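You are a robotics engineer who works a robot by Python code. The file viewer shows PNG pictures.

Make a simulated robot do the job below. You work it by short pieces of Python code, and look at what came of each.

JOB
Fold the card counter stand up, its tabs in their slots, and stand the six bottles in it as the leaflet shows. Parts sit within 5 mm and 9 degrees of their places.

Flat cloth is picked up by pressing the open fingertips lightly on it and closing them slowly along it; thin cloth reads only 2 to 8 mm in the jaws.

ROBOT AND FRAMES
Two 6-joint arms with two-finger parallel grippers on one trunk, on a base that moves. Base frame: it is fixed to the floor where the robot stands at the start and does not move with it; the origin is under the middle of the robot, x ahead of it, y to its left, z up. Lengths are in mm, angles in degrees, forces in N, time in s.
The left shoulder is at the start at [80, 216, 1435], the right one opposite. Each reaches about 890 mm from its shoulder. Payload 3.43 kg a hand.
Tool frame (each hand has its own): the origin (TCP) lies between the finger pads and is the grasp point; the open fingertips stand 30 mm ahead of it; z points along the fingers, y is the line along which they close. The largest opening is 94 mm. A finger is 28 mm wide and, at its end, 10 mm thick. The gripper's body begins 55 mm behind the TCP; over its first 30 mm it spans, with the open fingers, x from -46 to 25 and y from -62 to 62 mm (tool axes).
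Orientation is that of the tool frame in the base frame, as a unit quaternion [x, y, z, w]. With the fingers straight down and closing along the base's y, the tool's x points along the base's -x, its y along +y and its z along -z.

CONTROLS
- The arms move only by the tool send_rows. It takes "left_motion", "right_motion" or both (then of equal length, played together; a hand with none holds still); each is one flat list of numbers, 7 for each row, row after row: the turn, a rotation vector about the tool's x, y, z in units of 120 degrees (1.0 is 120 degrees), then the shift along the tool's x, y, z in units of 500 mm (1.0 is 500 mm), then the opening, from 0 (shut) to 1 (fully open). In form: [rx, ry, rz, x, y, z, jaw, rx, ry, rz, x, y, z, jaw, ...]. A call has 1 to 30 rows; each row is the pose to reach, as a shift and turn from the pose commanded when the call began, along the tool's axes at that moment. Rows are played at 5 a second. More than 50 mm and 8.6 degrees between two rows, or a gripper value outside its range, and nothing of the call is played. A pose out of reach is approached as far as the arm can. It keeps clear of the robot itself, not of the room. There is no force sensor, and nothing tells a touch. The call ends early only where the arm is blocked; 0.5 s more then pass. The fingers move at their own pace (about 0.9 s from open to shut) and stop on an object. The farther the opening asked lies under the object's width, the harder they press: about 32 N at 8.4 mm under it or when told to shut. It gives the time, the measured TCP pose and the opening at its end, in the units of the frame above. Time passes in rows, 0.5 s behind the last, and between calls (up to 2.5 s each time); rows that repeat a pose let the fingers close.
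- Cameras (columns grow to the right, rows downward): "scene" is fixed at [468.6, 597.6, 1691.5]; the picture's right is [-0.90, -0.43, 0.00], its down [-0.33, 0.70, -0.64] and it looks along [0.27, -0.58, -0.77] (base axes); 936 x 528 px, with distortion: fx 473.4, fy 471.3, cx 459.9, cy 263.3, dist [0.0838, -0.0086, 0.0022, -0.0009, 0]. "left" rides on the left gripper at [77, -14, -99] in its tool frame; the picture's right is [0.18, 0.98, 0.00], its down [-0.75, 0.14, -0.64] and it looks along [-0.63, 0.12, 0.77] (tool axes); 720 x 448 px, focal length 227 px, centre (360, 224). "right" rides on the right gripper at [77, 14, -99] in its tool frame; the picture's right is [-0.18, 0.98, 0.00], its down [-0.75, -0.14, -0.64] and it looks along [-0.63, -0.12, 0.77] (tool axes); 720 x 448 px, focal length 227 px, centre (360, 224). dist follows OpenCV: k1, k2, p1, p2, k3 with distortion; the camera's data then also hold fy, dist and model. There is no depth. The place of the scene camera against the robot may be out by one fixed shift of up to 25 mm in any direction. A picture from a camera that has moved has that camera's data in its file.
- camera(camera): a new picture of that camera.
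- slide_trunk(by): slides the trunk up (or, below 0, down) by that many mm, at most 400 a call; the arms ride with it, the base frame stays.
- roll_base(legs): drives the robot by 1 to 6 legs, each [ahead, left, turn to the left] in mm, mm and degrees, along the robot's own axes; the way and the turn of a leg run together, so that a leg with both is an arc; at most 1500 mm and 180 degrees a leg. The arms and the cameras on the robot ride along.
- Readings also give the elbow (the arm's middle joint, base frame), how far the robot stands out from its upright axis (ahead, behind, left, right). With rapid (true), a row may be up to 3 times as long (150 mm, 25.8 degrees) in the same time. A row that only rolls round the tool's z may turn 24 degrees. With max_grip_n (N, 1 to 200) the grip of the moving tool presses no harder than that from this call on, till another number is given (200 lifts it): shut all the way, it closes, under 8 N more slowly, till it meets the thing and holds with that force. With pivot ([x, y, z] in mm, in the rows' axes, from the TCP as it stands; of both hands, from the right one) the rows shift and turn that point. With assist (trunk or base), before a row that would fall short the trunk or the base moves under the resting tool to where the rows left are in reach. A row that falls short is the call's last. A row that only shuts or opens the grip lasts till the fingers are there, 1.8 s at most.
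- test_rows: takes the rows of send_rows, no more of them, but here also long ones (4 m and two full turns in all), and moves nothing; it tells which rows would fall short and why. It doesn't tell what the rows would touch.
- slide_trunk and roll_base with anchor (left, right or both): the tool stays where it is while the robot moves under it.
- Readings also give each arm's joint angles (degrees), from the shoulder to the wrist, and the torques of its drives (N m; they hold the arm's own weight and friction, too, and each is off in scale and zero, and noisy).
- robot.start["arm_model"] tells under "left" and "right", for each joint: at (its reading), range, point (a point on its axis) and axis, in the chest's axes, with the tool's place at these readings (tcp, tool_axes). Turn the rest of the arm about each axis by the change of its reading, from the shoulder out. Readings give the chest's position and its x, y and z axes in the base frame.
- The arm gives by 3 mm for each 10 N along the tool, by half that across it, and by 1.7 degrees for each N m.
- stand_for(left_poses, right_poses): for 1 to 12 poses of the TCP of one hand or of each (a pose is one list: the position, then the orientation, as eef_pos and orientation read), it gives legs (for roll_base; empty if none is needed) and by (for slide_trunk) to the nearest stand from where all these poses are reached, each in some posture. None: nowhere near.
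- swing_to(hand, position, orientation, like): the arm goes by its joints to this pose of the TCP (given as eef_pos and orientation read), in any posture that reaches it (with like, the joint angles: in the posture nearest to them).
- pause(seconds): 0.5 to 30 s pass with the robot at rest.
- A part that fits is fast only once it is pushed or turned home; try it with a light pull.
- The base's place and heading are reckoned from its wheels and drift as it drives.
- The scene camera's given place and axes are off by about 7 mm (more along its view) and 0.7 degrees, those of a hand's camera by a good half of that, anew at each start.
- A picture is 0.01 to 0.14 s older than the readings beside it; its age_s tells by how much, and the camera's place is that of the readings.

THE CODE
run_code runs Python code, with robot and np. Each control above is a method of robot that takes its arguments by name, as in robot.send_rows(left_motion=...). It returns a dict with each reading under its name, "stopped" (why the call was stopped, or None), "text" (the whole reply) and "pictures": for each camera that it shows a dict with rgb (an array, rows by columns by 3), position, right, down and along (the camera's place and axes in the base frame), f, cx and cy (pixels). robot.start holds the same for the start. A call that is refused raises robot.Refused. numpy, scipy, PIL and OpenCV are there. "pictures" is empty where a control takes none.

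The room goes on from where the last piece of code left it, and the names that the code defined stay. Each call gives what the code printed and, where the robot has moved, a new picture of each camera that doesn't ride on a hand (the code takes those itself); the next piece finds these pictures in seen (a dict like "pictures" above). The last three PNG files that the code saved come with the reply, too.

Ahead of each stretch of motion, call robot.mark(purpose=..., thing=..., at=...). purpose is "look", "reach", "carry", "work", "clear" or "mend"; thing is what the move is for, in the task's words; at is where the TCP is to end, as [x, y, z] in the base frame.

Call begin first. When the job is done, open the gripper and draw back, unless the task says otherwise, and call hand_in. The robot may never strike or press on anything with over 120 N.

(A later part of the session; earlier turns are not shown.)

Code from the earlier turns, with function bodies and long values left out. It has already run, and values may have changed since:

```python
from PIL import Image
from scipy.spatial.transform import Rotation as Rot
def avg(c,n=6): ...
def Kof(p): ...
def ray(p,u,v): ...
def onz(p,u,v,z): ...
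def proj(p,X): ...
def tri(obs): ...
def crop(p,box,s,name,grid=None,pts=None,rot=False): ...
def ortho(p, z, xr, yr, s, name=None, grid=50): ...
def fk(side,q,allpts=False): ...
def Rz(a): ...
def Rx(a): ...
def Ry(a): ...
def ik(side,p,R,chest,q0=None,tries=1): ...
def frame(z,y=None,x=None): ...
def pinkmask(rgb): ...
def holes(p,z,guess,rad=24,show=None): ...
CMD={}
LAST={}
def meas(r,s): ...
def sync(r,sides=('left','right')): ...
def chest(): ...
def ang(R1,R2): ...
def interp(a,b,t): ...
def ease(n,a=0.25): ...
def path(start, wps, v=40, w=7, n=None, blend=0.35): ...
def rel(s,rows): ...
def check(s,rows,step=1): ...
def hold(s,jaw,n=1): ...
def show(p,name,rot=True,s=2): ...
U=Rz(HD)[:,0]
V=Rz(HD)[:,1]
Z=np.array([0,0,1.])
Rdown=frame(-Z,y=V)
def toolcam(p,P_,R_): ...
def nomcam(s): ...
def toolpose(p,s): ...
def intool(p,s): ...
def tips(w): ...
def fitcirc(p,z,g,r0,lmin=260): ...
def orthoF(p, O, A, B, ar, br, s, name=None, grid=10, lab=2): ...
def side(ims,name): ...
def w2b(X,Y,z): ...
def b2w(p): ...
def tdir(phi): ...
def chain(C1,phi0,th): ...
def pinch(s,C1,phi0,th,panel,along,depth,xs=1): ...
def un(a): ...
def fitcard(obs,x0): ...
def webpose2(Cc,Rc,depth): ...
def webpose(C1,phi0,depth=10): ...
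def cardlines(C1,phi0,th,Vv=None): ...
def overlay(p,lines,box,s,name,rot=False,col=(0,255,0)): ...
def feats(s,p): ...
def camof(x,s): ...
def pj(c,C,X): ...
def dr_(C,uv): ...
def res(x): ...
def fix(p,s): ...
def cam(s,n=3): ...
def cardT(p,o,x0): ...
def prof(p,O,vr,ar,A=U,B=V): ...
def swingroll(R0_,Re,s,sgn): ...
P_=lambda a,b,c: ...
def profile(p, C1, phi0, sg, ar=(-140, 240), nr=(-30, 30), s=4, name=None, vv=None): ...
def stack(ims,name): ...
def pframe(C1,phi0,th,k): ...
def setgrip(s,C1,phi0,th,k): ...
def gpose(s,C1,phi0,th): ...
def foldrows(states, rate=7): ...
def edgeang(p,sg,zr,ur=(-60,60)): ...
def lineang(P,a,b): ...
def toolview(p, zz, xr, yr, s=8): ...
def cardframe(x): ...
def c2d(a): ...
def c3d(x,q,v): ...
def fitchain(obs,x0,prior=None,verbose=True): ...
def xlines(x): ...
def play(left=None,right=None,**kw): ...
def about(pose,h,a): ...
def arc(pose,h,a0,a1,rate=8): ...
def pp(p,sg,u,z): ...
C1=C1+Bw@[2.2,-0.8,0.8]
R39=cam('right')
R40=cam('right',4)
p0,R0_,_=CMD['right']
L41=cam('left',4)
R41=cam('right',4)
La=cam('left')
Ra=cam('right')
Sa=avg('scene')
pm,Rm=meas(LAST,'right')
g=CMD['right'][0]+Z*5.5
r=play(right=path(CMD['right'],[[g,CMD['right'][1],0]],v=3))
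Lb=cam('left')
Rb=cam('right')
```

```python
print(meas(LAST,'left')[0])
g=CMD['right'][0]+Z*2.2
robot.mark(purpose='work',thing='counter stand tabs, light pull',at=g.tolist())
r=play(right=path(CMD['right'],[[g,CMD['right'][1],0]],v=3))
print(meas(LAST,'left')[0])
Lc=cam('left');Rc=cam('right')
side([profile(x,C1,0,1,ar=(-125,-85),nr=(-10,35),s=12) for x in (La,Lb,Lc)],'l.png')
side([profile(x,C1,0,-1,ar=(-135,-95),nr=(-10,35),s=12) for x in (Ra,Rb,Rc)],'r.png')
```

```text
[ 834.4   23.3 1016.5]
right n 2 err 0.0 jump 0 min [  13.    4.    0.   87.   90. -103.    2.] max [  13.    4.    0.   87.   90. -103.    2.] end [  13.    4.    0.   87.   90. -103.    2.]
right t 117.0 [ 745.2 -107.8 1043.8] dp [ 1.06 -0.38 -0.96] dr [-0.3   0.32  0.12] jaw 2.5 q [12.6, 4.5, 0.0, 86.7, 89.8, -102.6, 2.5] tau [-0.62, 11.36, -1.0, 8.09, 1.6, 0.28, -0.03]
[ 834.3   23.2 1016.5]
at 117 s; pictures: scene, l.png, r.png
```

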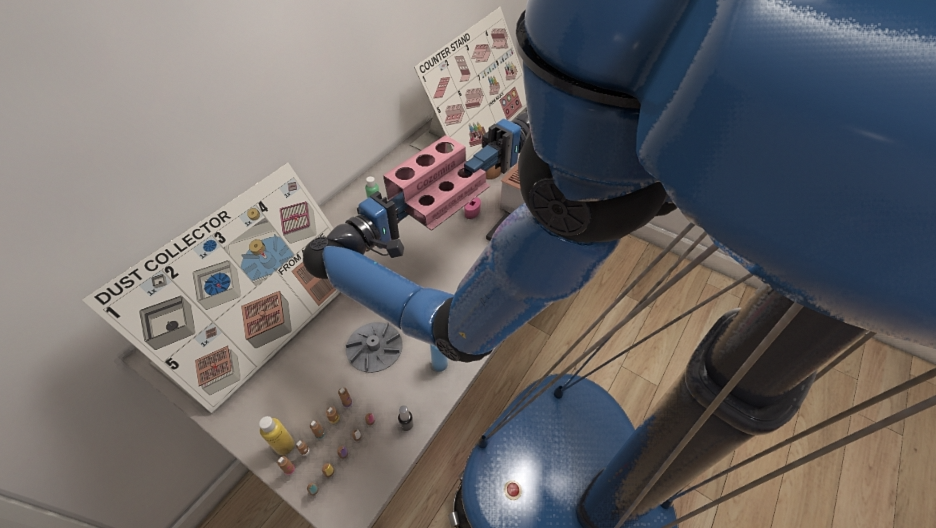

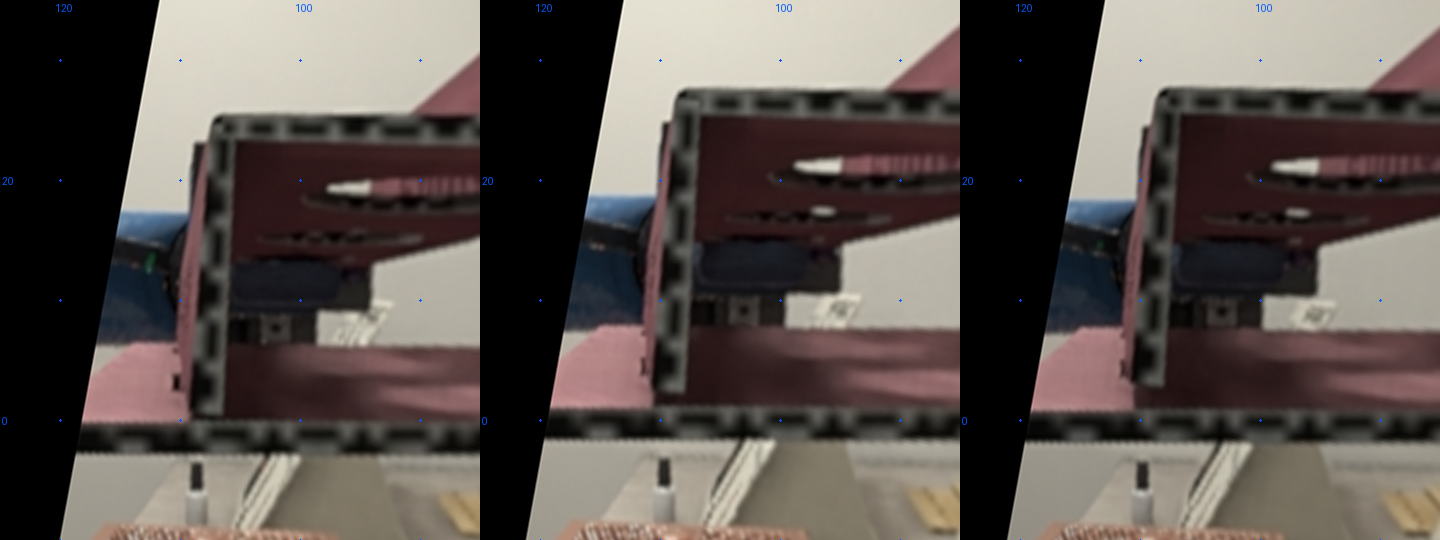

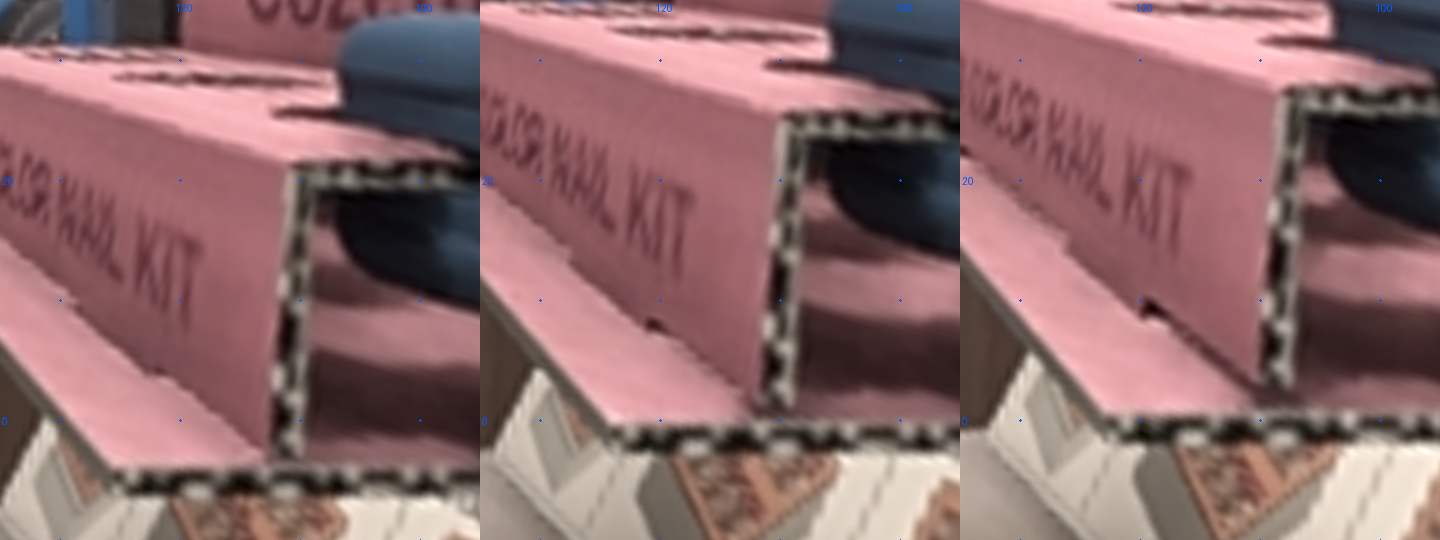

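```python
names=[k for k,v in globals().items() if isinstance(v,dict) and 'rgb' in v]
for k in names:
    v=globals()[k]; print(k, np.round(v.get('tcp',v['position']),0), end=' | ')
crop(Rc,(280,90,380,200),9,'a.png',rot=True)
crop(Lc,(360,0,440,90),10,'b.png',rot=True)
```

```text
S0 [ 469.  598. 1692.] | L0 [ 452.  250. 1072.] | R0 [ 371.  -93. 1070.] | L1 [ 846.  222. 1070.] | R1 [ 667.  -82. 1070.] | S1 [ 469.  598. 1692.] | R2 [755. -31. 930.] | L2 [ 845.  222. 1070.] | p [ 708. -101. 1134.] | R3 [756. -30. 889.] | L3 [ 845.  222. 1070.] | R4 [762. -28. 889.] | L4 [ 841.  222. 1072.] | R5 [760. -30. 889.] | L5 [ 843.  222. 1071.] | R6 [760. -30. 930.] | L6 [ 844.  222. 1071.] | R7 [ 707.  -13. 1122.] | L7 [719. 244. 975.] | Rc [ 745. -110. 1044.] | R8 [781.   6. 921.] | L8 [719. 244. 975.] | R9 [782.   2. 888.] | R10 [784.   2. 887.] | L10 [719. 244. 975.] | R11 [ 712.  -14. 1115.] | L11 [719. 244. 975.] | R11f [ 812.  -60. 1052.] | L11f [763. 127. 991.] | pf [529. 264. 973.] | L12 [736.  50. 990.] | R12 [ 811.  -60. 1052.] | L13 [736.  50. 991.] | R13 [ 826. -182. 1050.] | L14 [736.  50. 991.] | R14 [ 840. -141. 1048.] | L15 [ 734.   50. 1003.] | R15 [ 709. -102. 1134.] | L16 [ 734.   50. 1003.] | R16 [ 708. -100. 1134.] | L17 [ 734.   50. 1003.] | R17 [ 708. -100. 1134.] | L18 [ 734.   50. 1004.] | R18 [ 645.  -82. 1107.] | L19 [ 733.   50. 1003.] | R19 [ 708. -101. 1134.] | L20 [ 733.   50. 1003.] | R20 [ 754. -115. 1131.] | L21 [ 733.   52. 1003.] | L22 [ 734.   50. 1003.] | R22 [ 684.  -93. 1037.] | L23 [ 733.   50. 1004.] | R23 [ 657.  -85. 1071.] | R24 [ 614.  -72. 1076.] | L24 [ 733.   50. 1004.] | S24 [ 469.  598. 1692.] | L25 [ 780.  114. 1066.] | R25 [ 614.  -72. 1074.] | L26 [ 753.   46. 1064.] | R26 [ 614.  -72. 1074.] | L27 [ 757.   47. 1066.] | R27 [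 665.  -90. 1039.] | L28 [ 754.   46. 1063.] | R28 [ 644.  -81. 1034.] | L29 [ 756.   47. 1064.] | R29 [ 640.  -76. 1031.] | L30 [ 758.   47. 1063.] | R30 [ 656.  -81. 1066.] | L31 [ 759.   47. 1064.] | R31 [ 660.  -82. 1067.] | L32 [ 758.   48. 1065.] | R32 [ 684.  -90. 1021.] | L33 [ 757.   48. 1078.] | L34 [ 719.  141. 1066.] | R34 [ 648.  -79. 1051.] | L35 [ 751.  127. 1055.] | R35 [ 733. -104. 1051.] | L36 [ 741.   93. 1055.] | L37 [ 781.   82. 1033.] | R37 [ 734. -105. 1051.] | L38 [ 857.   96. 1009.] | R38 [ 733. -105. 1052.] | L39 [ 835.   24. 1017.] | R39 [ 743. -108. 1051.] | L40 [ 835.   24. 1017.] | R40 [ 743. -109. 1046.] | L41 [ 835.   24. 1015.] | R41 [ 743. -108. 1038.] | La [ 835.   24. 1015.] | Ra [ 743. -108. 1038.] | Sa [ 469.  598. 1692.] | Lb [ 835.   25. 1017.] | Rb [ 745. -107. 1042.] | Lc [ 834.   24. 1017.] |
at 117 s; pictures: a.png, b.png
```

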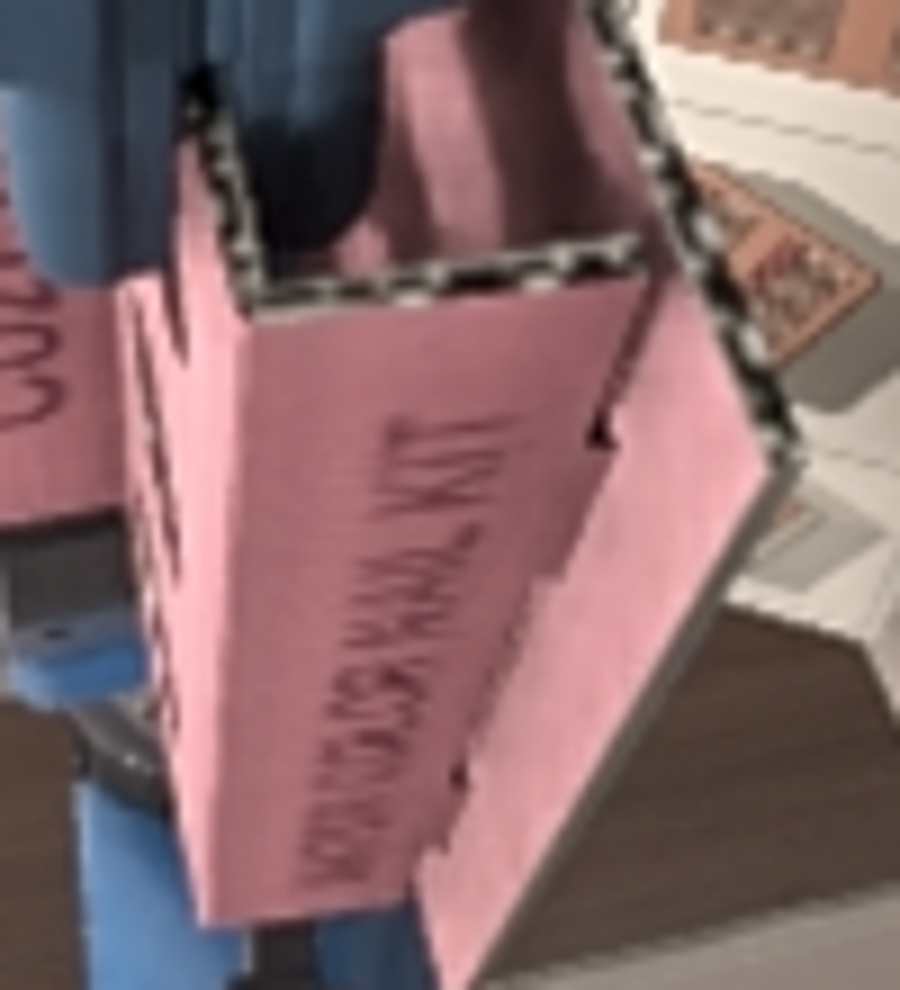

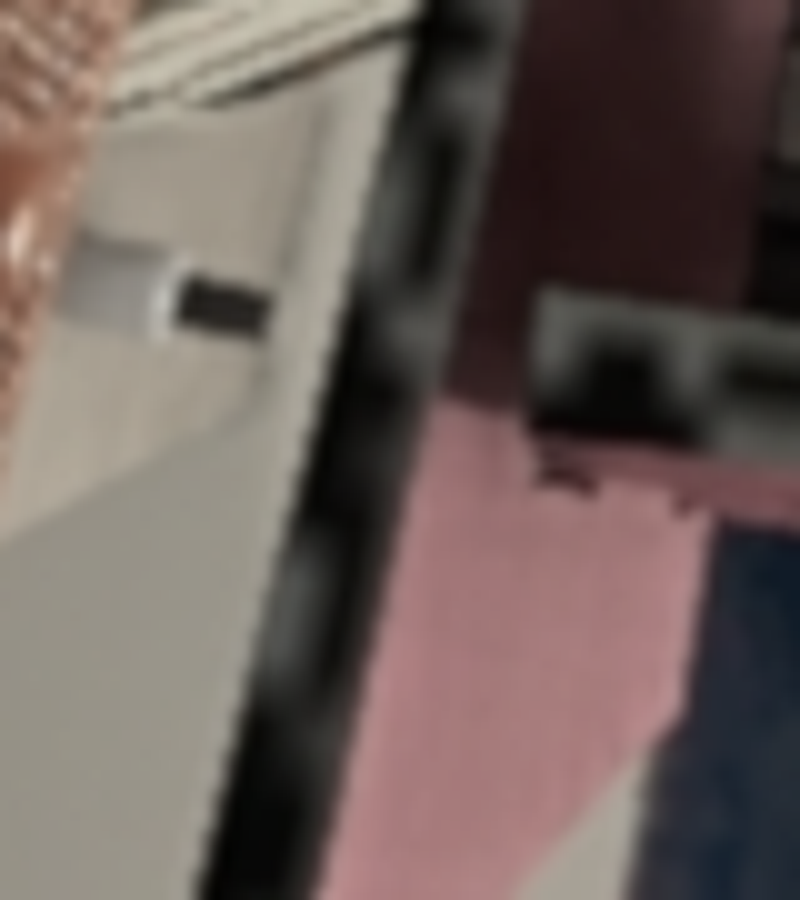

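```python
ims=[]
for x in (R39,R40,R41,Rc):
    ims.append(profile(x,C1,0,-1,ar=(-125,-95),nr=(-10,25),s=12,vv=-58))
side(ims,'a.png')
ims=[]
for x in (R39,R40,R41,Rc):
    # face-on view of the front wall plane
    ims.append(orthoF(x,C1-109.5*U,Z,V,(-8,35),(-95,95),7,grid=10))
stack(ims,'b.png')
print([ (k,LAST[k]) for k in LAST if 'torque' in k])
```

```text
[('left_joint torques', [-0.55, 11.53, 0.11, 6.22, 0.69, -0.29, 0.02]), ('right_joint torques', [-0.62, 11.36, -1.0, 8.09, 1.6, 0.28, -0.03])]
at 117 s; pictures: a.png, b.png
```

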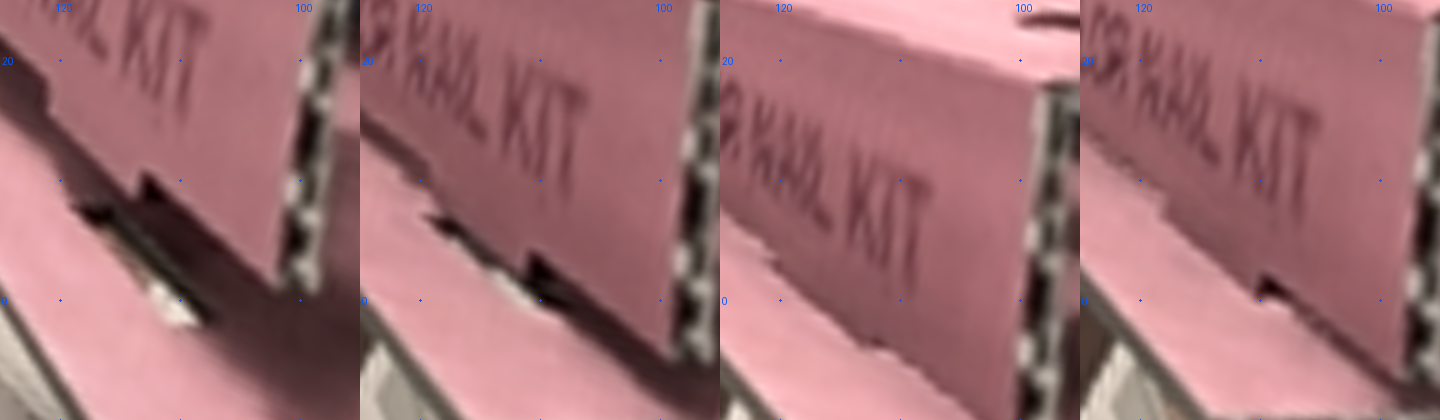

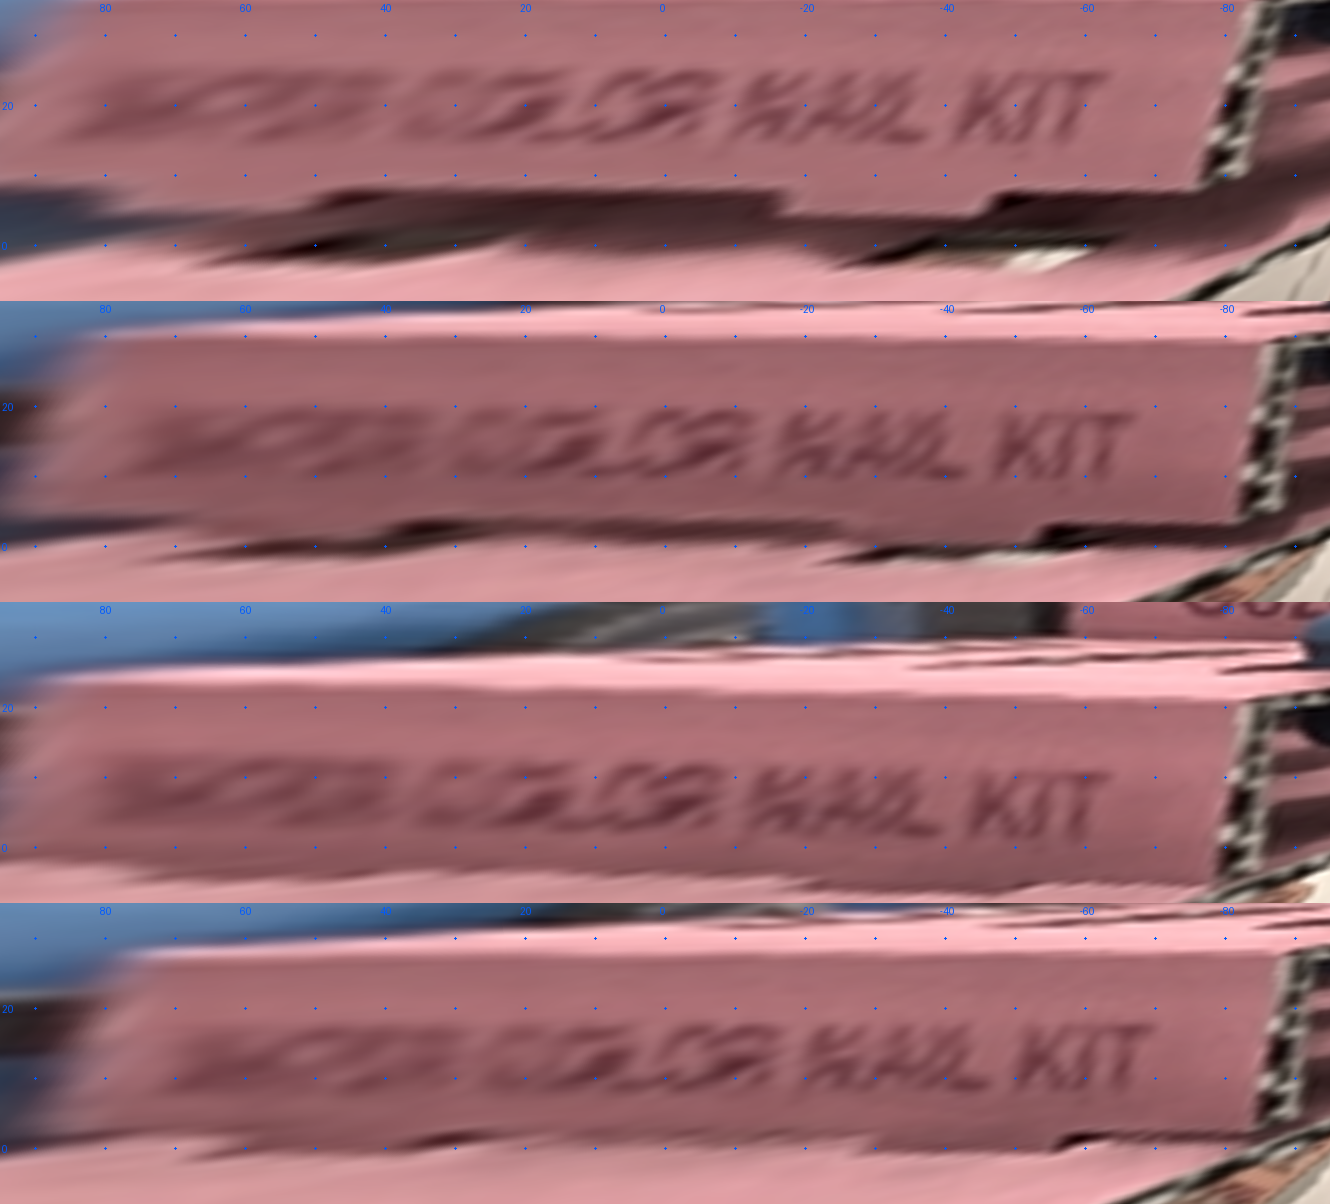

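```python
g=CMD['right'][0].copy(); g[2]=1033.0; g+=U*0.5
robot.mark(purpose='work',thing='counter stand tabs, press home',at=g.tolist())
r=play(right=path(CMD['right'],[[g,CMD['right'][1],0]],v=3.5))
pl,Rl_=meas(LAST,'left'); print(pl-CMD['left'][0], np.degrees(Rot.from_matrix(CMD['left'][1].T@Rl_).as_rotvec()), LAST['left_joint torques'],[ (k,LAST[k]) for k in LAST if 'open' in k or 'grip' in k])
Ld=cam('left');Rd=cam('right')
side([profile(x,C1,0,1,ar=(-125,-85),nr=(-15,30),s=12) for x in (La,Lc,Ld)],'l.png')
side([profile(x,C1,0,-1,ar=(-135,-95),nr=(-15,30),s=12) for x in (Ra,Rc,Rd)],'r.png')
```

```text
right n 5 err 0.0 jump 1 min [  13.    4.    0.   84.   90. -103.   -0.] max [  13.    5.    0.   86.   90. -103.    2.] end [  13.    5.    0.   84.   90. -103.   -0.]
right t 118.3 [ 745.5 -107.  1035.6] dp [0.88 0.56 2.6 ] dr [ 0.51 -0.87  0.03] jaw 2.5 q [12.6, 4.7, 0.0, 84.3, 90.3, -102.5, -0.3] tau [-1.03, 9.04, -0.97, 5.3, -0.25, 0.33, 0.2]
[-1.32  0.59 -3.78] [-1.16  0.13  0.07] [-1.43, 14.56, 0.03, 8.73, 2.84, -0.51, 0.21] [('left_gripper_width', 6.7), ('right_gripper_width', 2.5)]
at 118 s; pictures: scene, l.png, r.png
```

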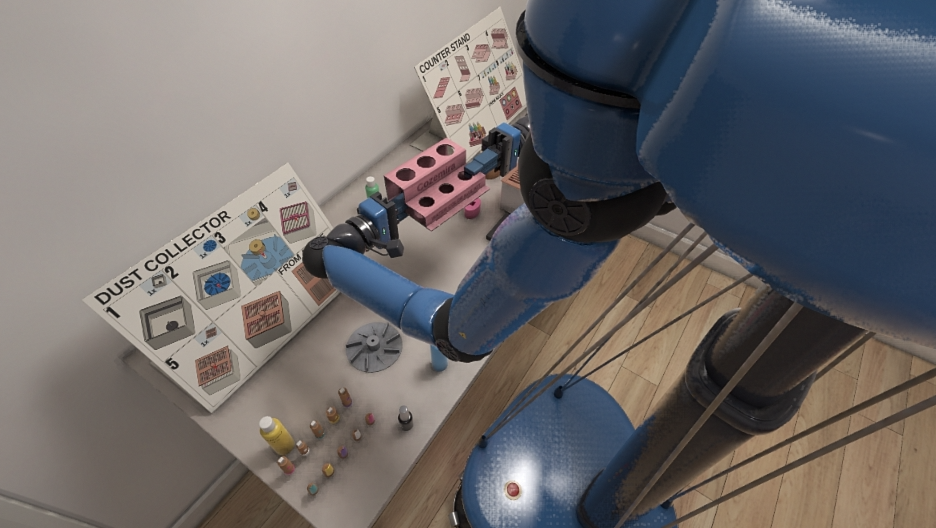

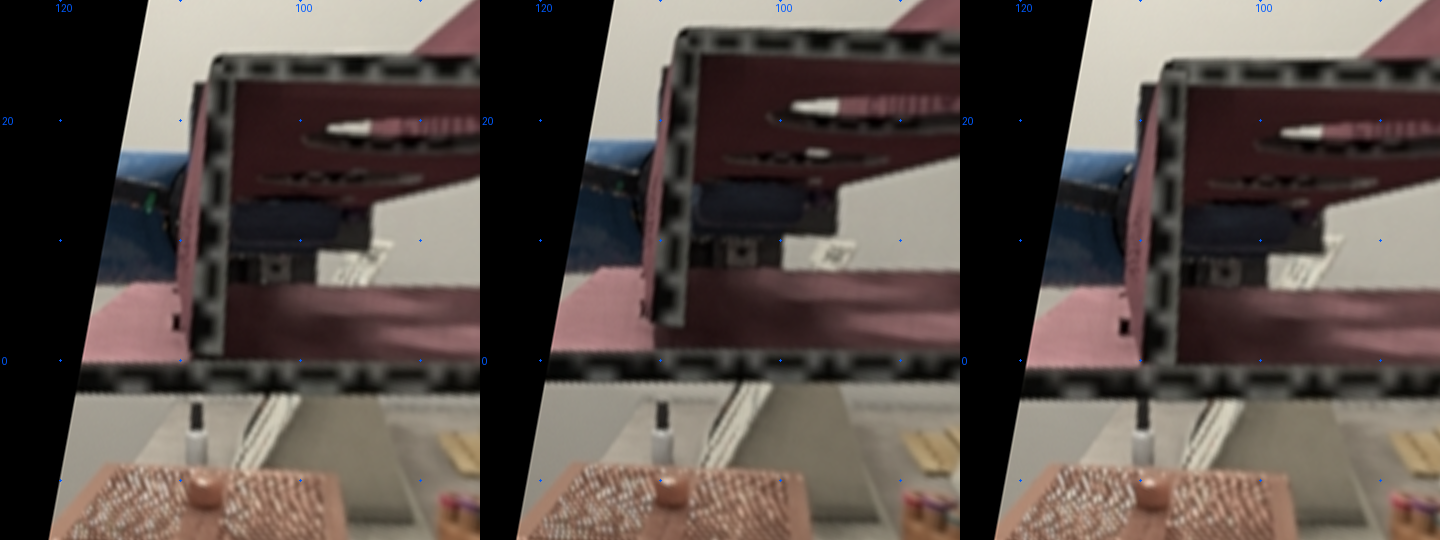

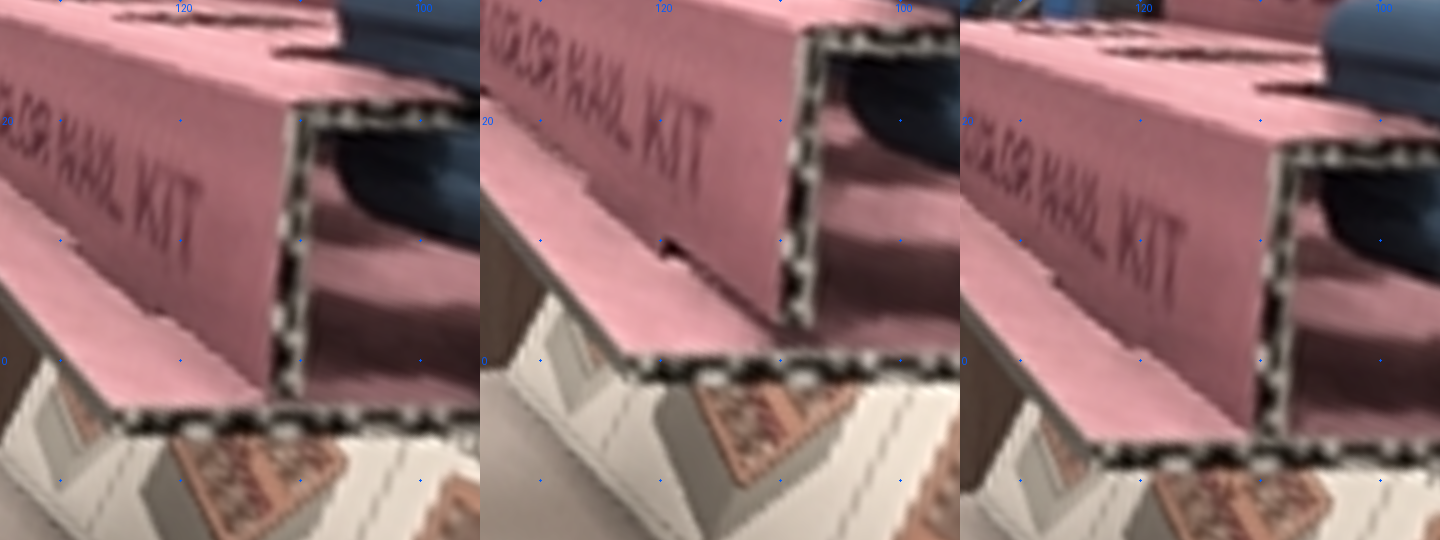

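```python
g=CMD['right'][0].copy(); g[2]=1043.3
robot.mark(purpose='work',thing='counter stand tabs, light pull',at=g.tolist())
r=play(right=path(CMD['right'],[[g,CMD['right'][1],0]],v=4))
pl,Rl_=meas(LAST,'left'); print(pl-CMD['left'][0], np.degrees(Rot.from_matrix(CMD['left'][1].T@Rl_).as_rotvec()), LAST['left_joint torques'])
Le=cam('left');Re_=cam('right')
side([profile(x,C1,0,1,ar=(-125,-85),nr=(-15,30),s=12) for x in (Lb,Ld,Le)],'l.png')
side([profile(x,C1,0,-1,ar=(-135,-95),nr=(-15,30),s=12) for x in (Rb,Rd,Re_)],'r.png')
```

```text
right n 4 err 0.0 jump 1 min [  13.    4.    0.   85.   90. -103.    0.] max [  13.    5.    0.   86.   90. -103.    2.] end [  13.    4.    0.   86.   90. -103.    2.]
right t 119.3 [ 745.4 -108.2 1044. ] dp [ 0.78 -0.64  0.7 ] dr [-0.3   0.32 -0.04] jaw 2.5 q [12.6, 4.4, 0.0, 86.7, 89.8, -102.5, 2.4] tau [-0.58, 11.64, -0.75, 7.52, 1.53, 0.11, 0.03]
[-0.62 -0.51 -1.08] [-0.01  0.13  0.08] [-0.72, 11.56, -0.14, 6.46, 0.84, -0.12, 0.06]
at 119 s; pictures: scene, l.png, r.png
```

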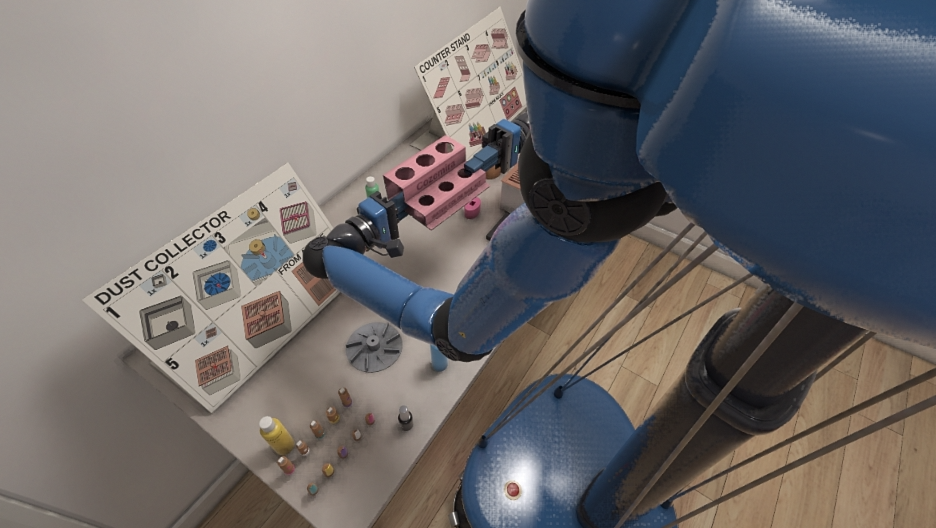

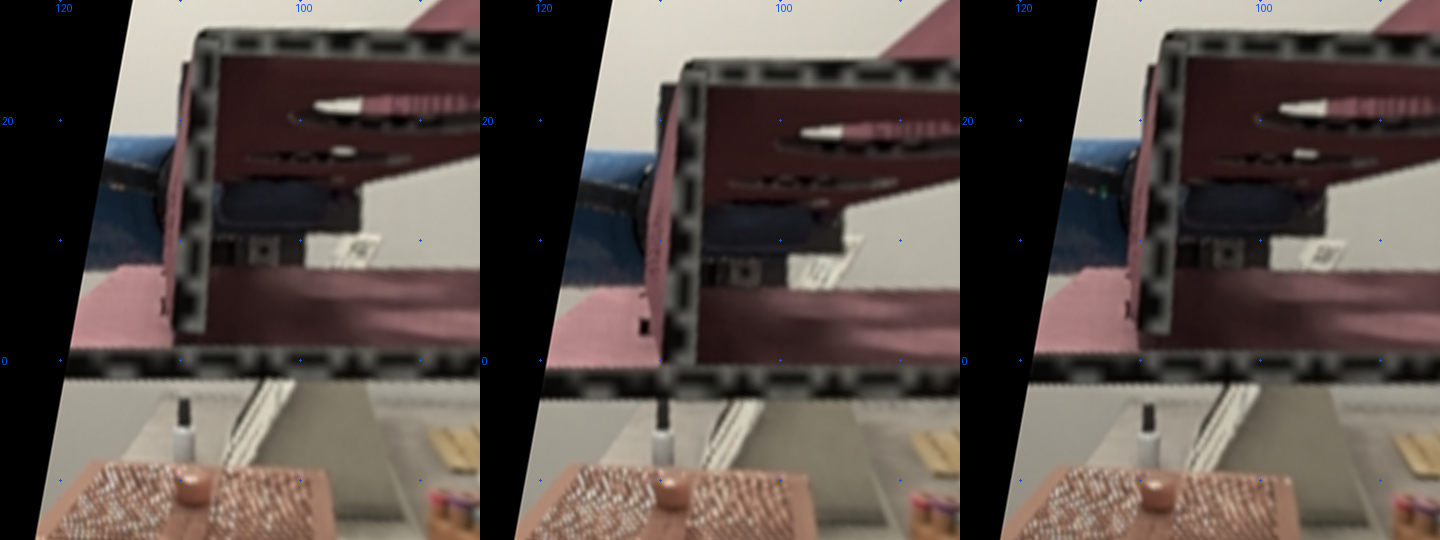

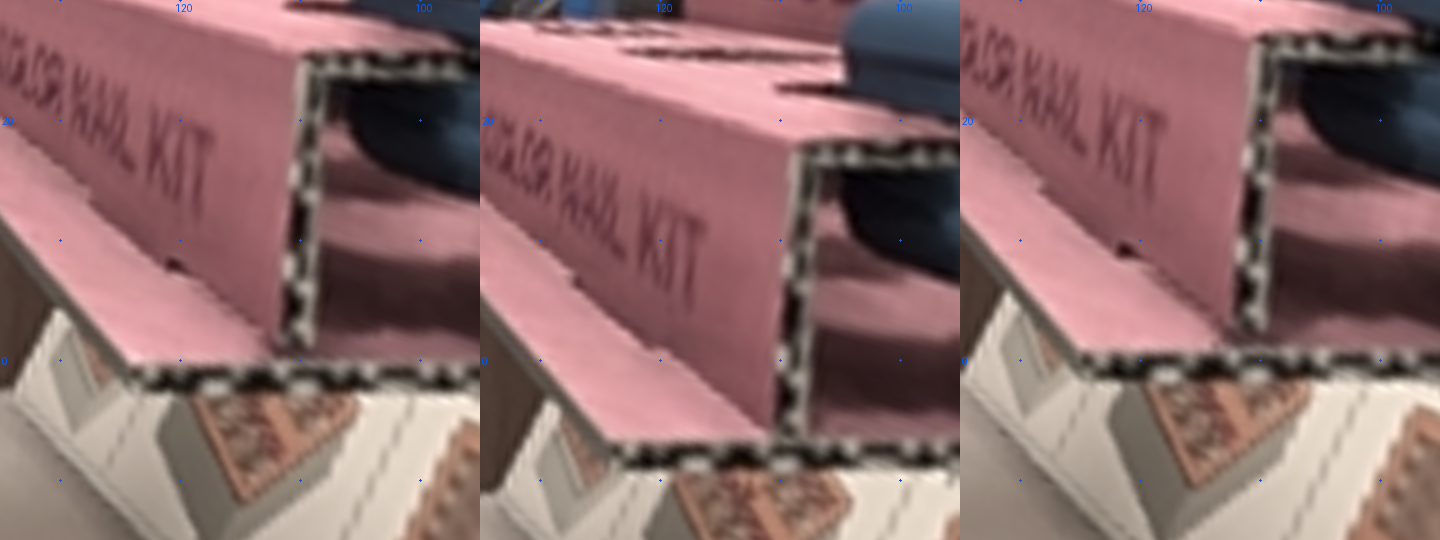

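```python
g=CMD['right'][0].copy(); g[2]=1041.0
robot.mark(purpose='clear',thing='counter stand shelf',at=g.tolist())
r=play(right=[[g,CMD['right'][1],0],[g,CMD['right'][1],0],[g,CMD['right'][1],13],[g,CMD['right'][1],13]])
Lf=cam('left');Rf=cam('right')
side([profile(x,C1,0,1,ar=(-125,-85),nr=(-15,40),s=12) for x in (Ld,Le,Lf)],'l.png')
side([profile(x,C1,0,-1,ar=(-135,-95),nr=(-15,40),s=12) for x in (Rd,Re_,Rf)],'r.png')
profile(Lf,C1,0,1,ar=(-135,15),nr=(-15,75),s=8,name='a.png')
```

```text
right n 4 err 0.0 jump 1 min [  13.    4.    0.   86.   90. -103.    1.] max [  13.    4.    0.   86.   90. -103.    1.] end [  13.    4.    0.   86.   90. -103.    1.]
right t 120.6 [ 745.  -107.9 1042.6] dp [ 0.38 -0.34  1.6 ] dr [-0.09  0.04  0.21] jaw 13.6 q [12.6, 4.6, 0.0, 86.0, 90.0, -102.6, 1.8] tau [-0.48, 10.26, -0.79, 6.95, 1.12, 0.13, 0.09]
at 121 s; pictures: scene, l.png, r.png, a.png
```

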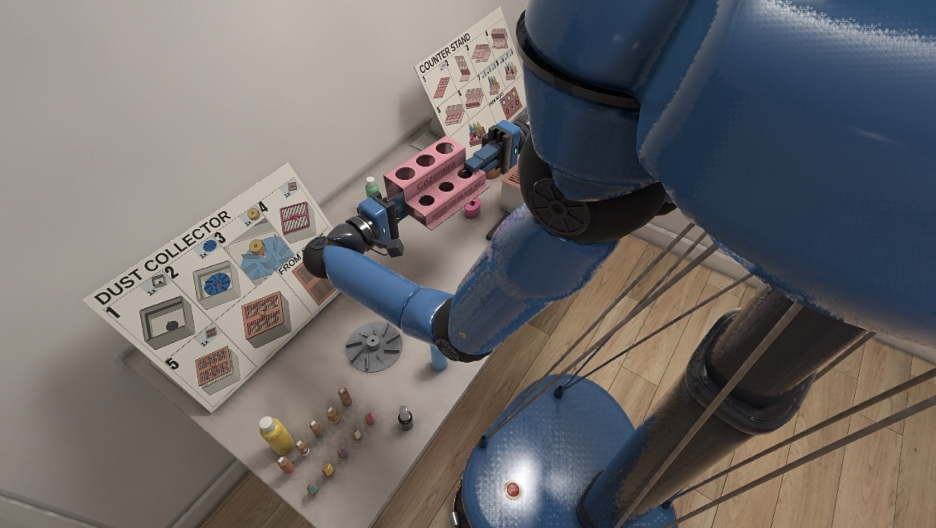

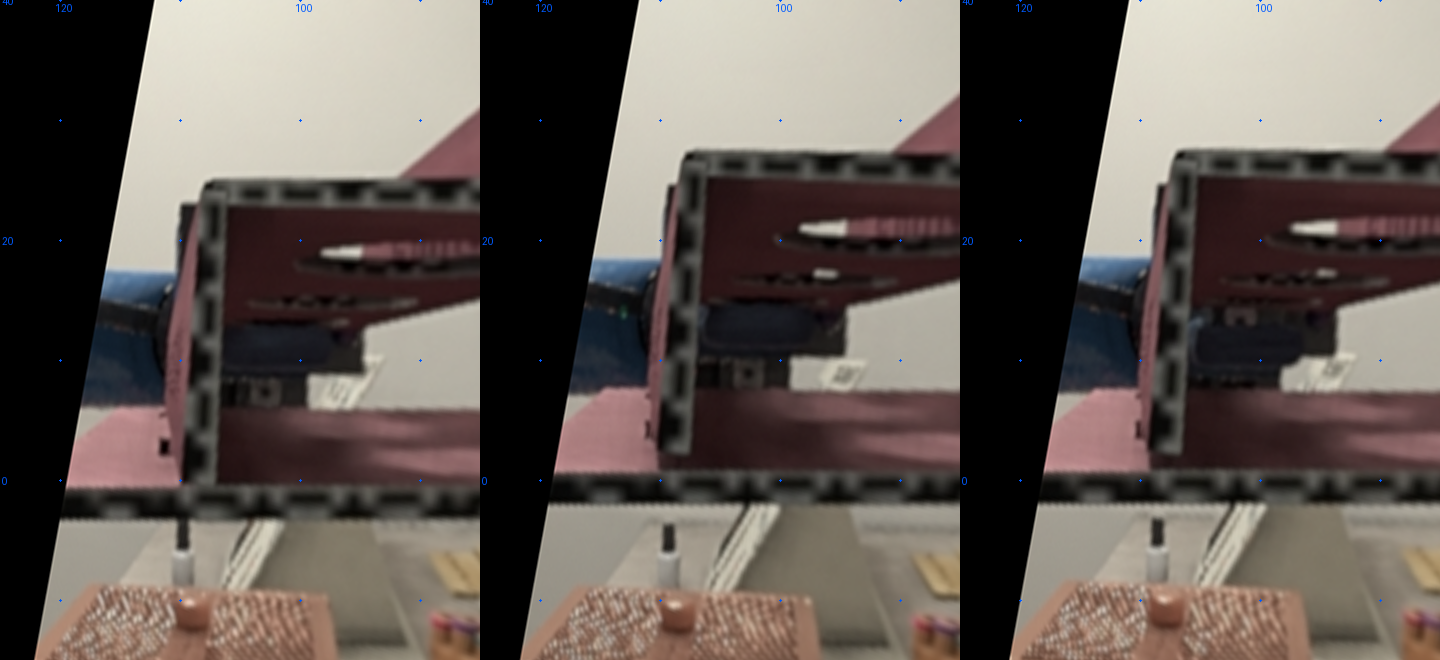

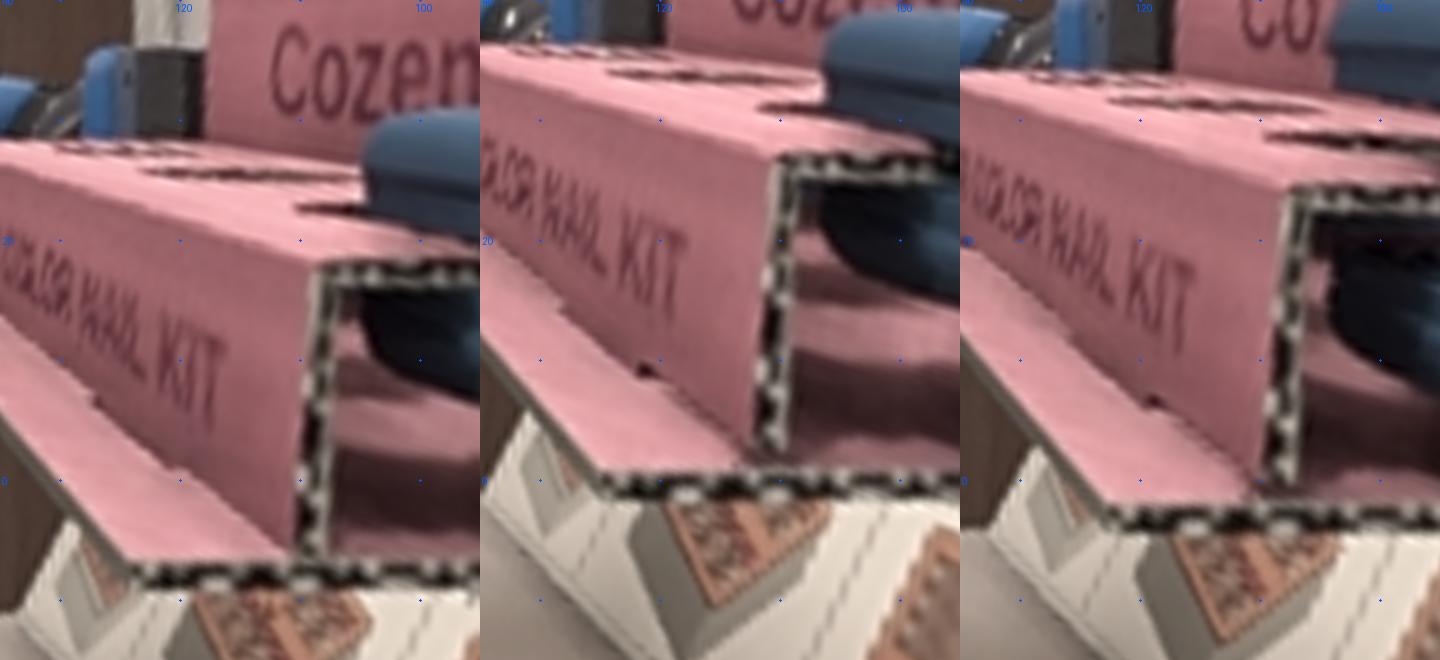

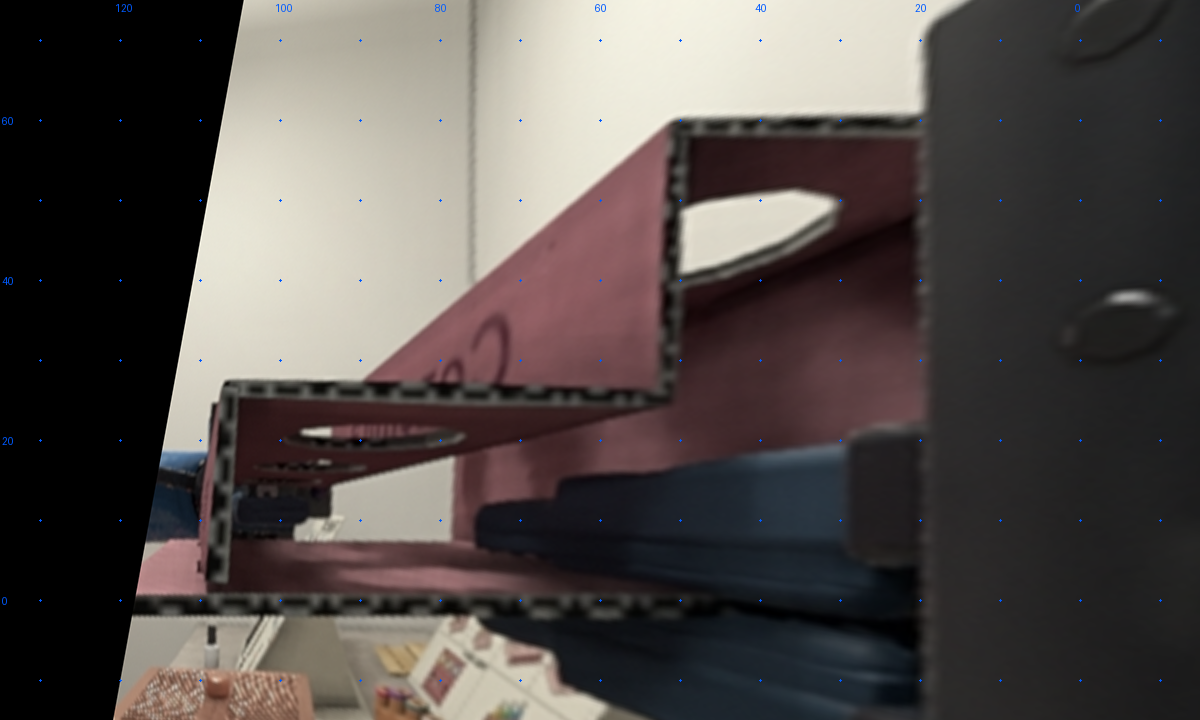

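```python
p0,R0_,_=CMD['right']
ztop=C1[2]+60.1-0.6+1.25
Gw=C1-23.7*U-27*V; Gw[2]=ztop+30+22
pa=p0-V*38
Rm_=Rot.from_rotvec(0.55*Rot.from_matrix(Rdown@R0_.T).as_rotvec()).as_matrix()@R0_
pb=pa-V*5+Z*75+U*25
rows=path(CMD['right'],[[pa,R0_,13,20],[pb,Rm_,35],[Gw,Rdown,44.5]],v=35,w=8)
check('right',rows)
# clearance of finger tips to the stand along the way (stand frame: u forward from crease 1, v, height)
for p,R,j in rows:
    out=[]
    for sy in (-1,1):
        t=p+R@np.array([0,sy*(j/2+10),30]); d=t-C1; out.append(np.round([-d@U,d@V,d[2]]))
    print(out)
```

```text
right n 15 err 68.4 jump 10 min [ -24.    5.    0.   85.    0. -115.    1.] max [  18.   22.    0.  117.   90. -103.   25.] end [ -24.   22.    0.  109.    0. -115.   24.]
[array([ 82., -70.,   7.]), array([ 81., -70.,  40.])]
[array([ 82., -87.,   7.]), array([ 81., -87.,  40.])]
[array([  81., -102.,    9.]), array([  80., -101.,   43.])]
[array([  77., -107.,   15.]), array([  77., -101.,   51.])]
[array([  73., -112.,   21.]), array([ 73., -99.,  60.])]
[array([  69., -117.,   29.]), array([ 69., -98.,  69.])]
[array([  65., -124.,   37.]), array([ 65., -98.,  77.])]
[array([  61., -129.,   46.]), array([ 61., -95.,  85.])]
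[array([  56., -129.,   53.]), array([ 56., -88.,  89.])]
[array([  51., -122.,   60.]), array([ 50., -74.,  90.])]
[array([  44., -109.,   64.]), array([ 44., -56.,  89.])]
[array([ 38., -94.,  69.]), array([ 38., -36.,  87.])]
[array([ 31., -78.,  75.]), array([ 31., -16.,  85.])]
[array([ 26., -64.,  81.]), array([26., -0., 83.])]
[array([ 24., -59.,  83.]), array([24.,  5., 83.])]
at 121 s; pictures: none, as the robot has not moved
```

```python
for dX in (0,-20,-40):
  for dz in (0,-40,-60,-80,-100,-120):
    q,e=ik('right',Gw+dX*U+dz*Z,Rdown,chest(),q0=[-24,22,0,109,0,-110,24])
    ql,el=ik('left',CMD['left'][0]+dX*U+dz*Z,CMD['left'][1],chest(),q0=LAST['left_joint angles'])
    ql2,el2=ik('left',CMD['left'][0]+dX*U+dz*Z+75*V,CMD['left'][1],chest(),q0=LAST['left_joint angles'])
    print(dX,dz,round(e,1),q.round(),'|',round(el,1),ql.round(),'|',round(el2,1),ql2.round())
print(LAST['left_elbow'] if 'left_elbow' in LAST else [k for k in LAST])
```

```text
0 0 68.4 [ -24.   22.    0.  109.   -0. -115.   24.] | 0.0 [  6.  12.   0.  72.  89. -96.  -6.] | 0.0 [  16.   15.    0.   68.   88. -106.   -8.]
0 -40 47.2 [ -24.   21.    0.  104.   -0. -115.   24.] | 0.0 [  6.  15.   0.  61.  88. -96. -15.] | 0.0 [  16.   18.    0.   57.   85. -106.  -17.]
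0 -60 36.3 [ -24.   21.    0.  102.    0. -115.   24.] | 0.0 [  6.  16.   0.  54.  88. -96. -19.] | 0.0 [  16.   20.    0.   49.   84. -105.  -22.]
0 -80 25.1 [ -24.   21.    0.   99.    0. -115.   24.] | 0.0 [  6.  19.   0.  47.  87. -96. -25.] | 0.0 [  16.   23.    0.   41.   82. -104.  -28.]
0 -100 13.7 [ -24.   21.    0.   97.    0. -115.   24.] | 0.0 [  6.  22.   0.  36.  87. -96. -31.] | 0.0 [  16.   28.    0.   27.   80. -103.  -37.]
0 -120 2.0 [ -24.   22.    0.   94.    0. -115.   24.] | 0.6 [  6.  32.   0.  12.  85. -94. -45.] | 7.1 [  16.   33.    0.   12.   78. -100.  -45.]
-20 0 73.0 [ -25.   18.    0.  114.   -0. -115.   25.] | 0.0 [  7.   9.   0.  76.  89. -97.  -5.] | 0.0 [  17.   11.    0.   73.   88. -107.   -6.]
-20 -40 51.9 [ -25.   18.    0.  109.   -0. -115.   25.] | 0.0 [  7.  11.   0.  66.  88. -97. -13.] | 0.0 [  17.   14.    0.   62.   86. -106.  -15.]
-20 -60 41.0 [ -25.   18.    0.  107.   -0. -115.   25.] | 0.0 [  7.  12.   0.  60.  88. -96. -18.] | 0.0 [  17.   15.    0.   56.   84. -106.  -20.]
-20 -80 30.0 [ -25.   18.    0.  104.    0. -115.   25.] | 0.0 [  7.  14.   0.  53.  87. -96. -23.] | 0.0 [  17.   18.    0.   48.   83. -105.  -25.]
-20 -100 18.7 [ -25.   18.    0.  101.    0. -115.   25.] | 0.0 [  7.  17.   0.  45.  87. -96. -28.] | 0.0 [  17.   21.    0.   38.   81. -105.  -32.]
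-20 -120 7.2 [ -25.   18.    0.   98.    0. -115.   25.] | 0.0 [  7.  21.   0.  33.  86. -96. -35.] | 0.0 [  17.   28.    0.   21.   79. -103.  -42.]
-40 0 76.9 [ -26.   15.    0.  118.   -0. -115.   26.] | 0.0 [  7.   5.   0.  80.  89. -97.  -4.] | 0.0 [  18.    8.    0.   77.   88. -108.   -5.]
-40 -40 55.8 [ -26.   15.    0.  114.   -0. -115.   26.] | 0.0 [  7.   7.   0.  71.  89. -97. -12.] | 0.0 [  18.   10.    0.   67.   86. -107.  -14.]
-40 -60 45.0 [ -26.   14.    0.  111.   -0. -115.   26.] | 0.0 [  7.   9.   0.  65.  88. -97. -16.] | 0.0 [  18.   12.    0.   61.   85. -107.  -18.]
-40 -80 34.1 [ -26.   15.    0.  108.    0. -115.   26.] | 0.0 [  7.  10.   0.  59.  87. -97. -21.] | 0.0 [  18.   14.    0.   54.   83. -106.  -23.]
-40 -100 22.9 [ -26.   15.    0.  106.    0. -115.   26.] | 0.0 [  7.  13.   0.  52.  87. -96. -26.] | 0.0 [  18.   16.    0.   46.   82. -106.  -29.]
-40 -120 11.5 [ -26.   15.    0.  103.    0. -115.   26.] | 0.0 [  7.  16.   0.  42.  86. -96. -32.] | 0.0 [  18.   20.    0.   35.   80. -105.  -36.]
[588.2, 278.0, 1089.9]
at 121 s; pictures: none, as the robot has not moved
```

```python
Rtilt=Rot.from_rotvec(-V*np.radians(10)).as_matrix()@Rdown
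print(Rtilt[:,2]@U)
dS=-80*Z-15*U
hole_c=C1-23.7*U-27*V; hole_c[2]=ztop
Gw=hole_c-Rtilt[:,2]*(30+22)
pa=p0-V*42
Rm_=Rot.from_rotvec(0.5*Rot.from_matrix(Rtilt@R0_.T).as_rotvec()).as_matrix()@R0_
pb=pa-V*8+Z*85+U*20
rel=path(CMD['right'],[[pa,R0_,13,20],[pb,Rm_,35],[Gw,Rtilt,44.5]],v=35,w=8)
N=len(rel); k0=2
f=np.r_[np.zeros(k0),[(1-np.cos(np.pi*min((i+1)/(N-k0-3),1)))/2 for i in range(N-k0)]]
rowsR=[[p+dS*a,R,j] for (p,R,j),a in zip(rel,f)]
rowsL=[[CMD['left'][0]+dS*a,CMD['left'][1],0] for a in f]
check('right',rowsR);check('left',rowsL)
for (p,R,j),a in zip(rel,f):
    out=[]
    for sy in (-1,1):
        t=p+R@np.array([0,sy*(j/2+10),30]); d=t-C1; out.append(np.round([-d@U,d@V,d[2]]))
    print(out,round(a,2))
```

```text
0.1736481776669303
right n 16 err 4.8 jump 10 min [ -27.    5.    0.   85.   -5. -115.    1.] max [  19.   16.    0.  117.   90. -103.   24.] end [ -27.   16.    0.  109.   -5. -115.   24.]
left n 16 err 0.0 jump 3 min [  6.  12.   0.  52.  87. -96. -23.] max [  7.  15.   0.  72.  89. -96.  -6.] end [  7.  15.   0.  52.  87. -96. -23.]
[array([ 82., -70.,   7.]), array([ 81., -70.,  40.])] 0.0
[array([ 82., -85.,   7.]), array([ 81., -85.,  40.])] 0.0
[array([  82., -102.,    8.]), array([  81., -102.,   41.])] 0.02
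[array([  79., -110.,   14.]), array([  78., -106.,   50.])] 0.08
[array([  75., -115.,   23.]), array([  75., -105.,   62.])] 0.17
[array([  71., -120.,   33.]), array([  71., -104.,   73.])] 0.29
[array([  67., -127.,   43.]), array([  68., -104.,   84.])] 0.43
[array([  63., -132.,   53.]), array([  64., -101.,   93.])] 0.57
[array([  58., -132.,   60.]), array([ 60., -94.,  99.])] 0.71
[array([  54., -127.,   66.]), array([ 55., -83., 100.])] 0.83
[array([  48., -117.,   69.]), array([ 50., -67.,  99.])] 0.92
[array([  43., -103.,   71.]), array([ 45., -49.,  95.])] 0.98
[array([ 38., -90.,  74.]), array([ 39., -31.,  90.])] 1.0
[array([ 33., -76.,  77.]), array([ 34., -13.,  87.])] 1.0
[array([ 29., -64.,  81.]), array([29.,  0., 83.])] 1.0
[array([ 28., -59.,  82.]), array([28.,  5., 82.])] 1.0
at 121 s; pictures: none, as the robot has not moved
```

```python
Rtilt=Rot.from_rotvec(-V*np.radians(13)).as_matrix()@Rdown
Gw=hole_c-Rtilt[:,2]*(30+20)
Rm_=Rot.from_rotvec(0.5*Rot.from_matrix(Rtilt@R0_.T).as_rotvec()).as_matrix()@R0_
rel=path(CMD['right'],[[pa,R0_,13,20],[pb,Rm_,35],[Gw,Rtilt,44.5]],v=35,w=8)
N=len(rel)
f=np.r_[np.zeros(k0),[(1-np.cos(np.pi*min((i+1)/(N-k0-3),1)))/2 for i in range(N-k0)]]
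rowsR=[[p+dS*a,R,j] for (p,R,j),a in zip(rel,f)]
rowsL=[[CMD['left'][0]+dS*a,CMD['left'][1],0] for a in f]
robot.mark(purpose='reach',thing='counter stand, top shelf',at=(Gw+dS).tolist())
r=play(left=rowsL,right=rowsR)
C1=C1+dS; ztop+=dS[2]
L42=cam('left');R42=cam('right')
show(R42,'r.png')
orthoF(R42,np.r_[C1[:2],ztop],U,V,(-75,25),(-100,100),6,'a.png')
profile(L42,C1,0,1,ar=(-135,15),nr=(-15,95),s=8,name='l.png')
```

```text
left n 16 err 0.0 jump 3 min [  6.  12.   0.  52.  87. -96. -23.] max [  7.  15.   0.  72.  89. -96.  -6.] end [  7.  15.   0.  52.  87. -96. -23.]
right n 16 err 0.0 jump 10 min [ -28.    5.    0.   85.   -7. -114.    1.] max [  19.   14.    0.  119.   90. -103.   25.] end [ -28.   14.    0.  111.   -7. -114.   25.]
Traceback (most recent call last):
  File "code83", line 10, in <module>
    r=play(left=rowsL,right=rowsR)
  File "code64", line 7, in play
    r=_play(left=left,right=right,**kw)
  File "code9", line 52, in play
    r=robot.send_rows(**{s+'_motion':rel(s,x[i:j]) for s,x in rows.items()},**kw)
                                     ~~~^^^^^^^^^^
TypeError: 'list' object is not callable
at 121 s; pictures: none, as the robot has not moved
```

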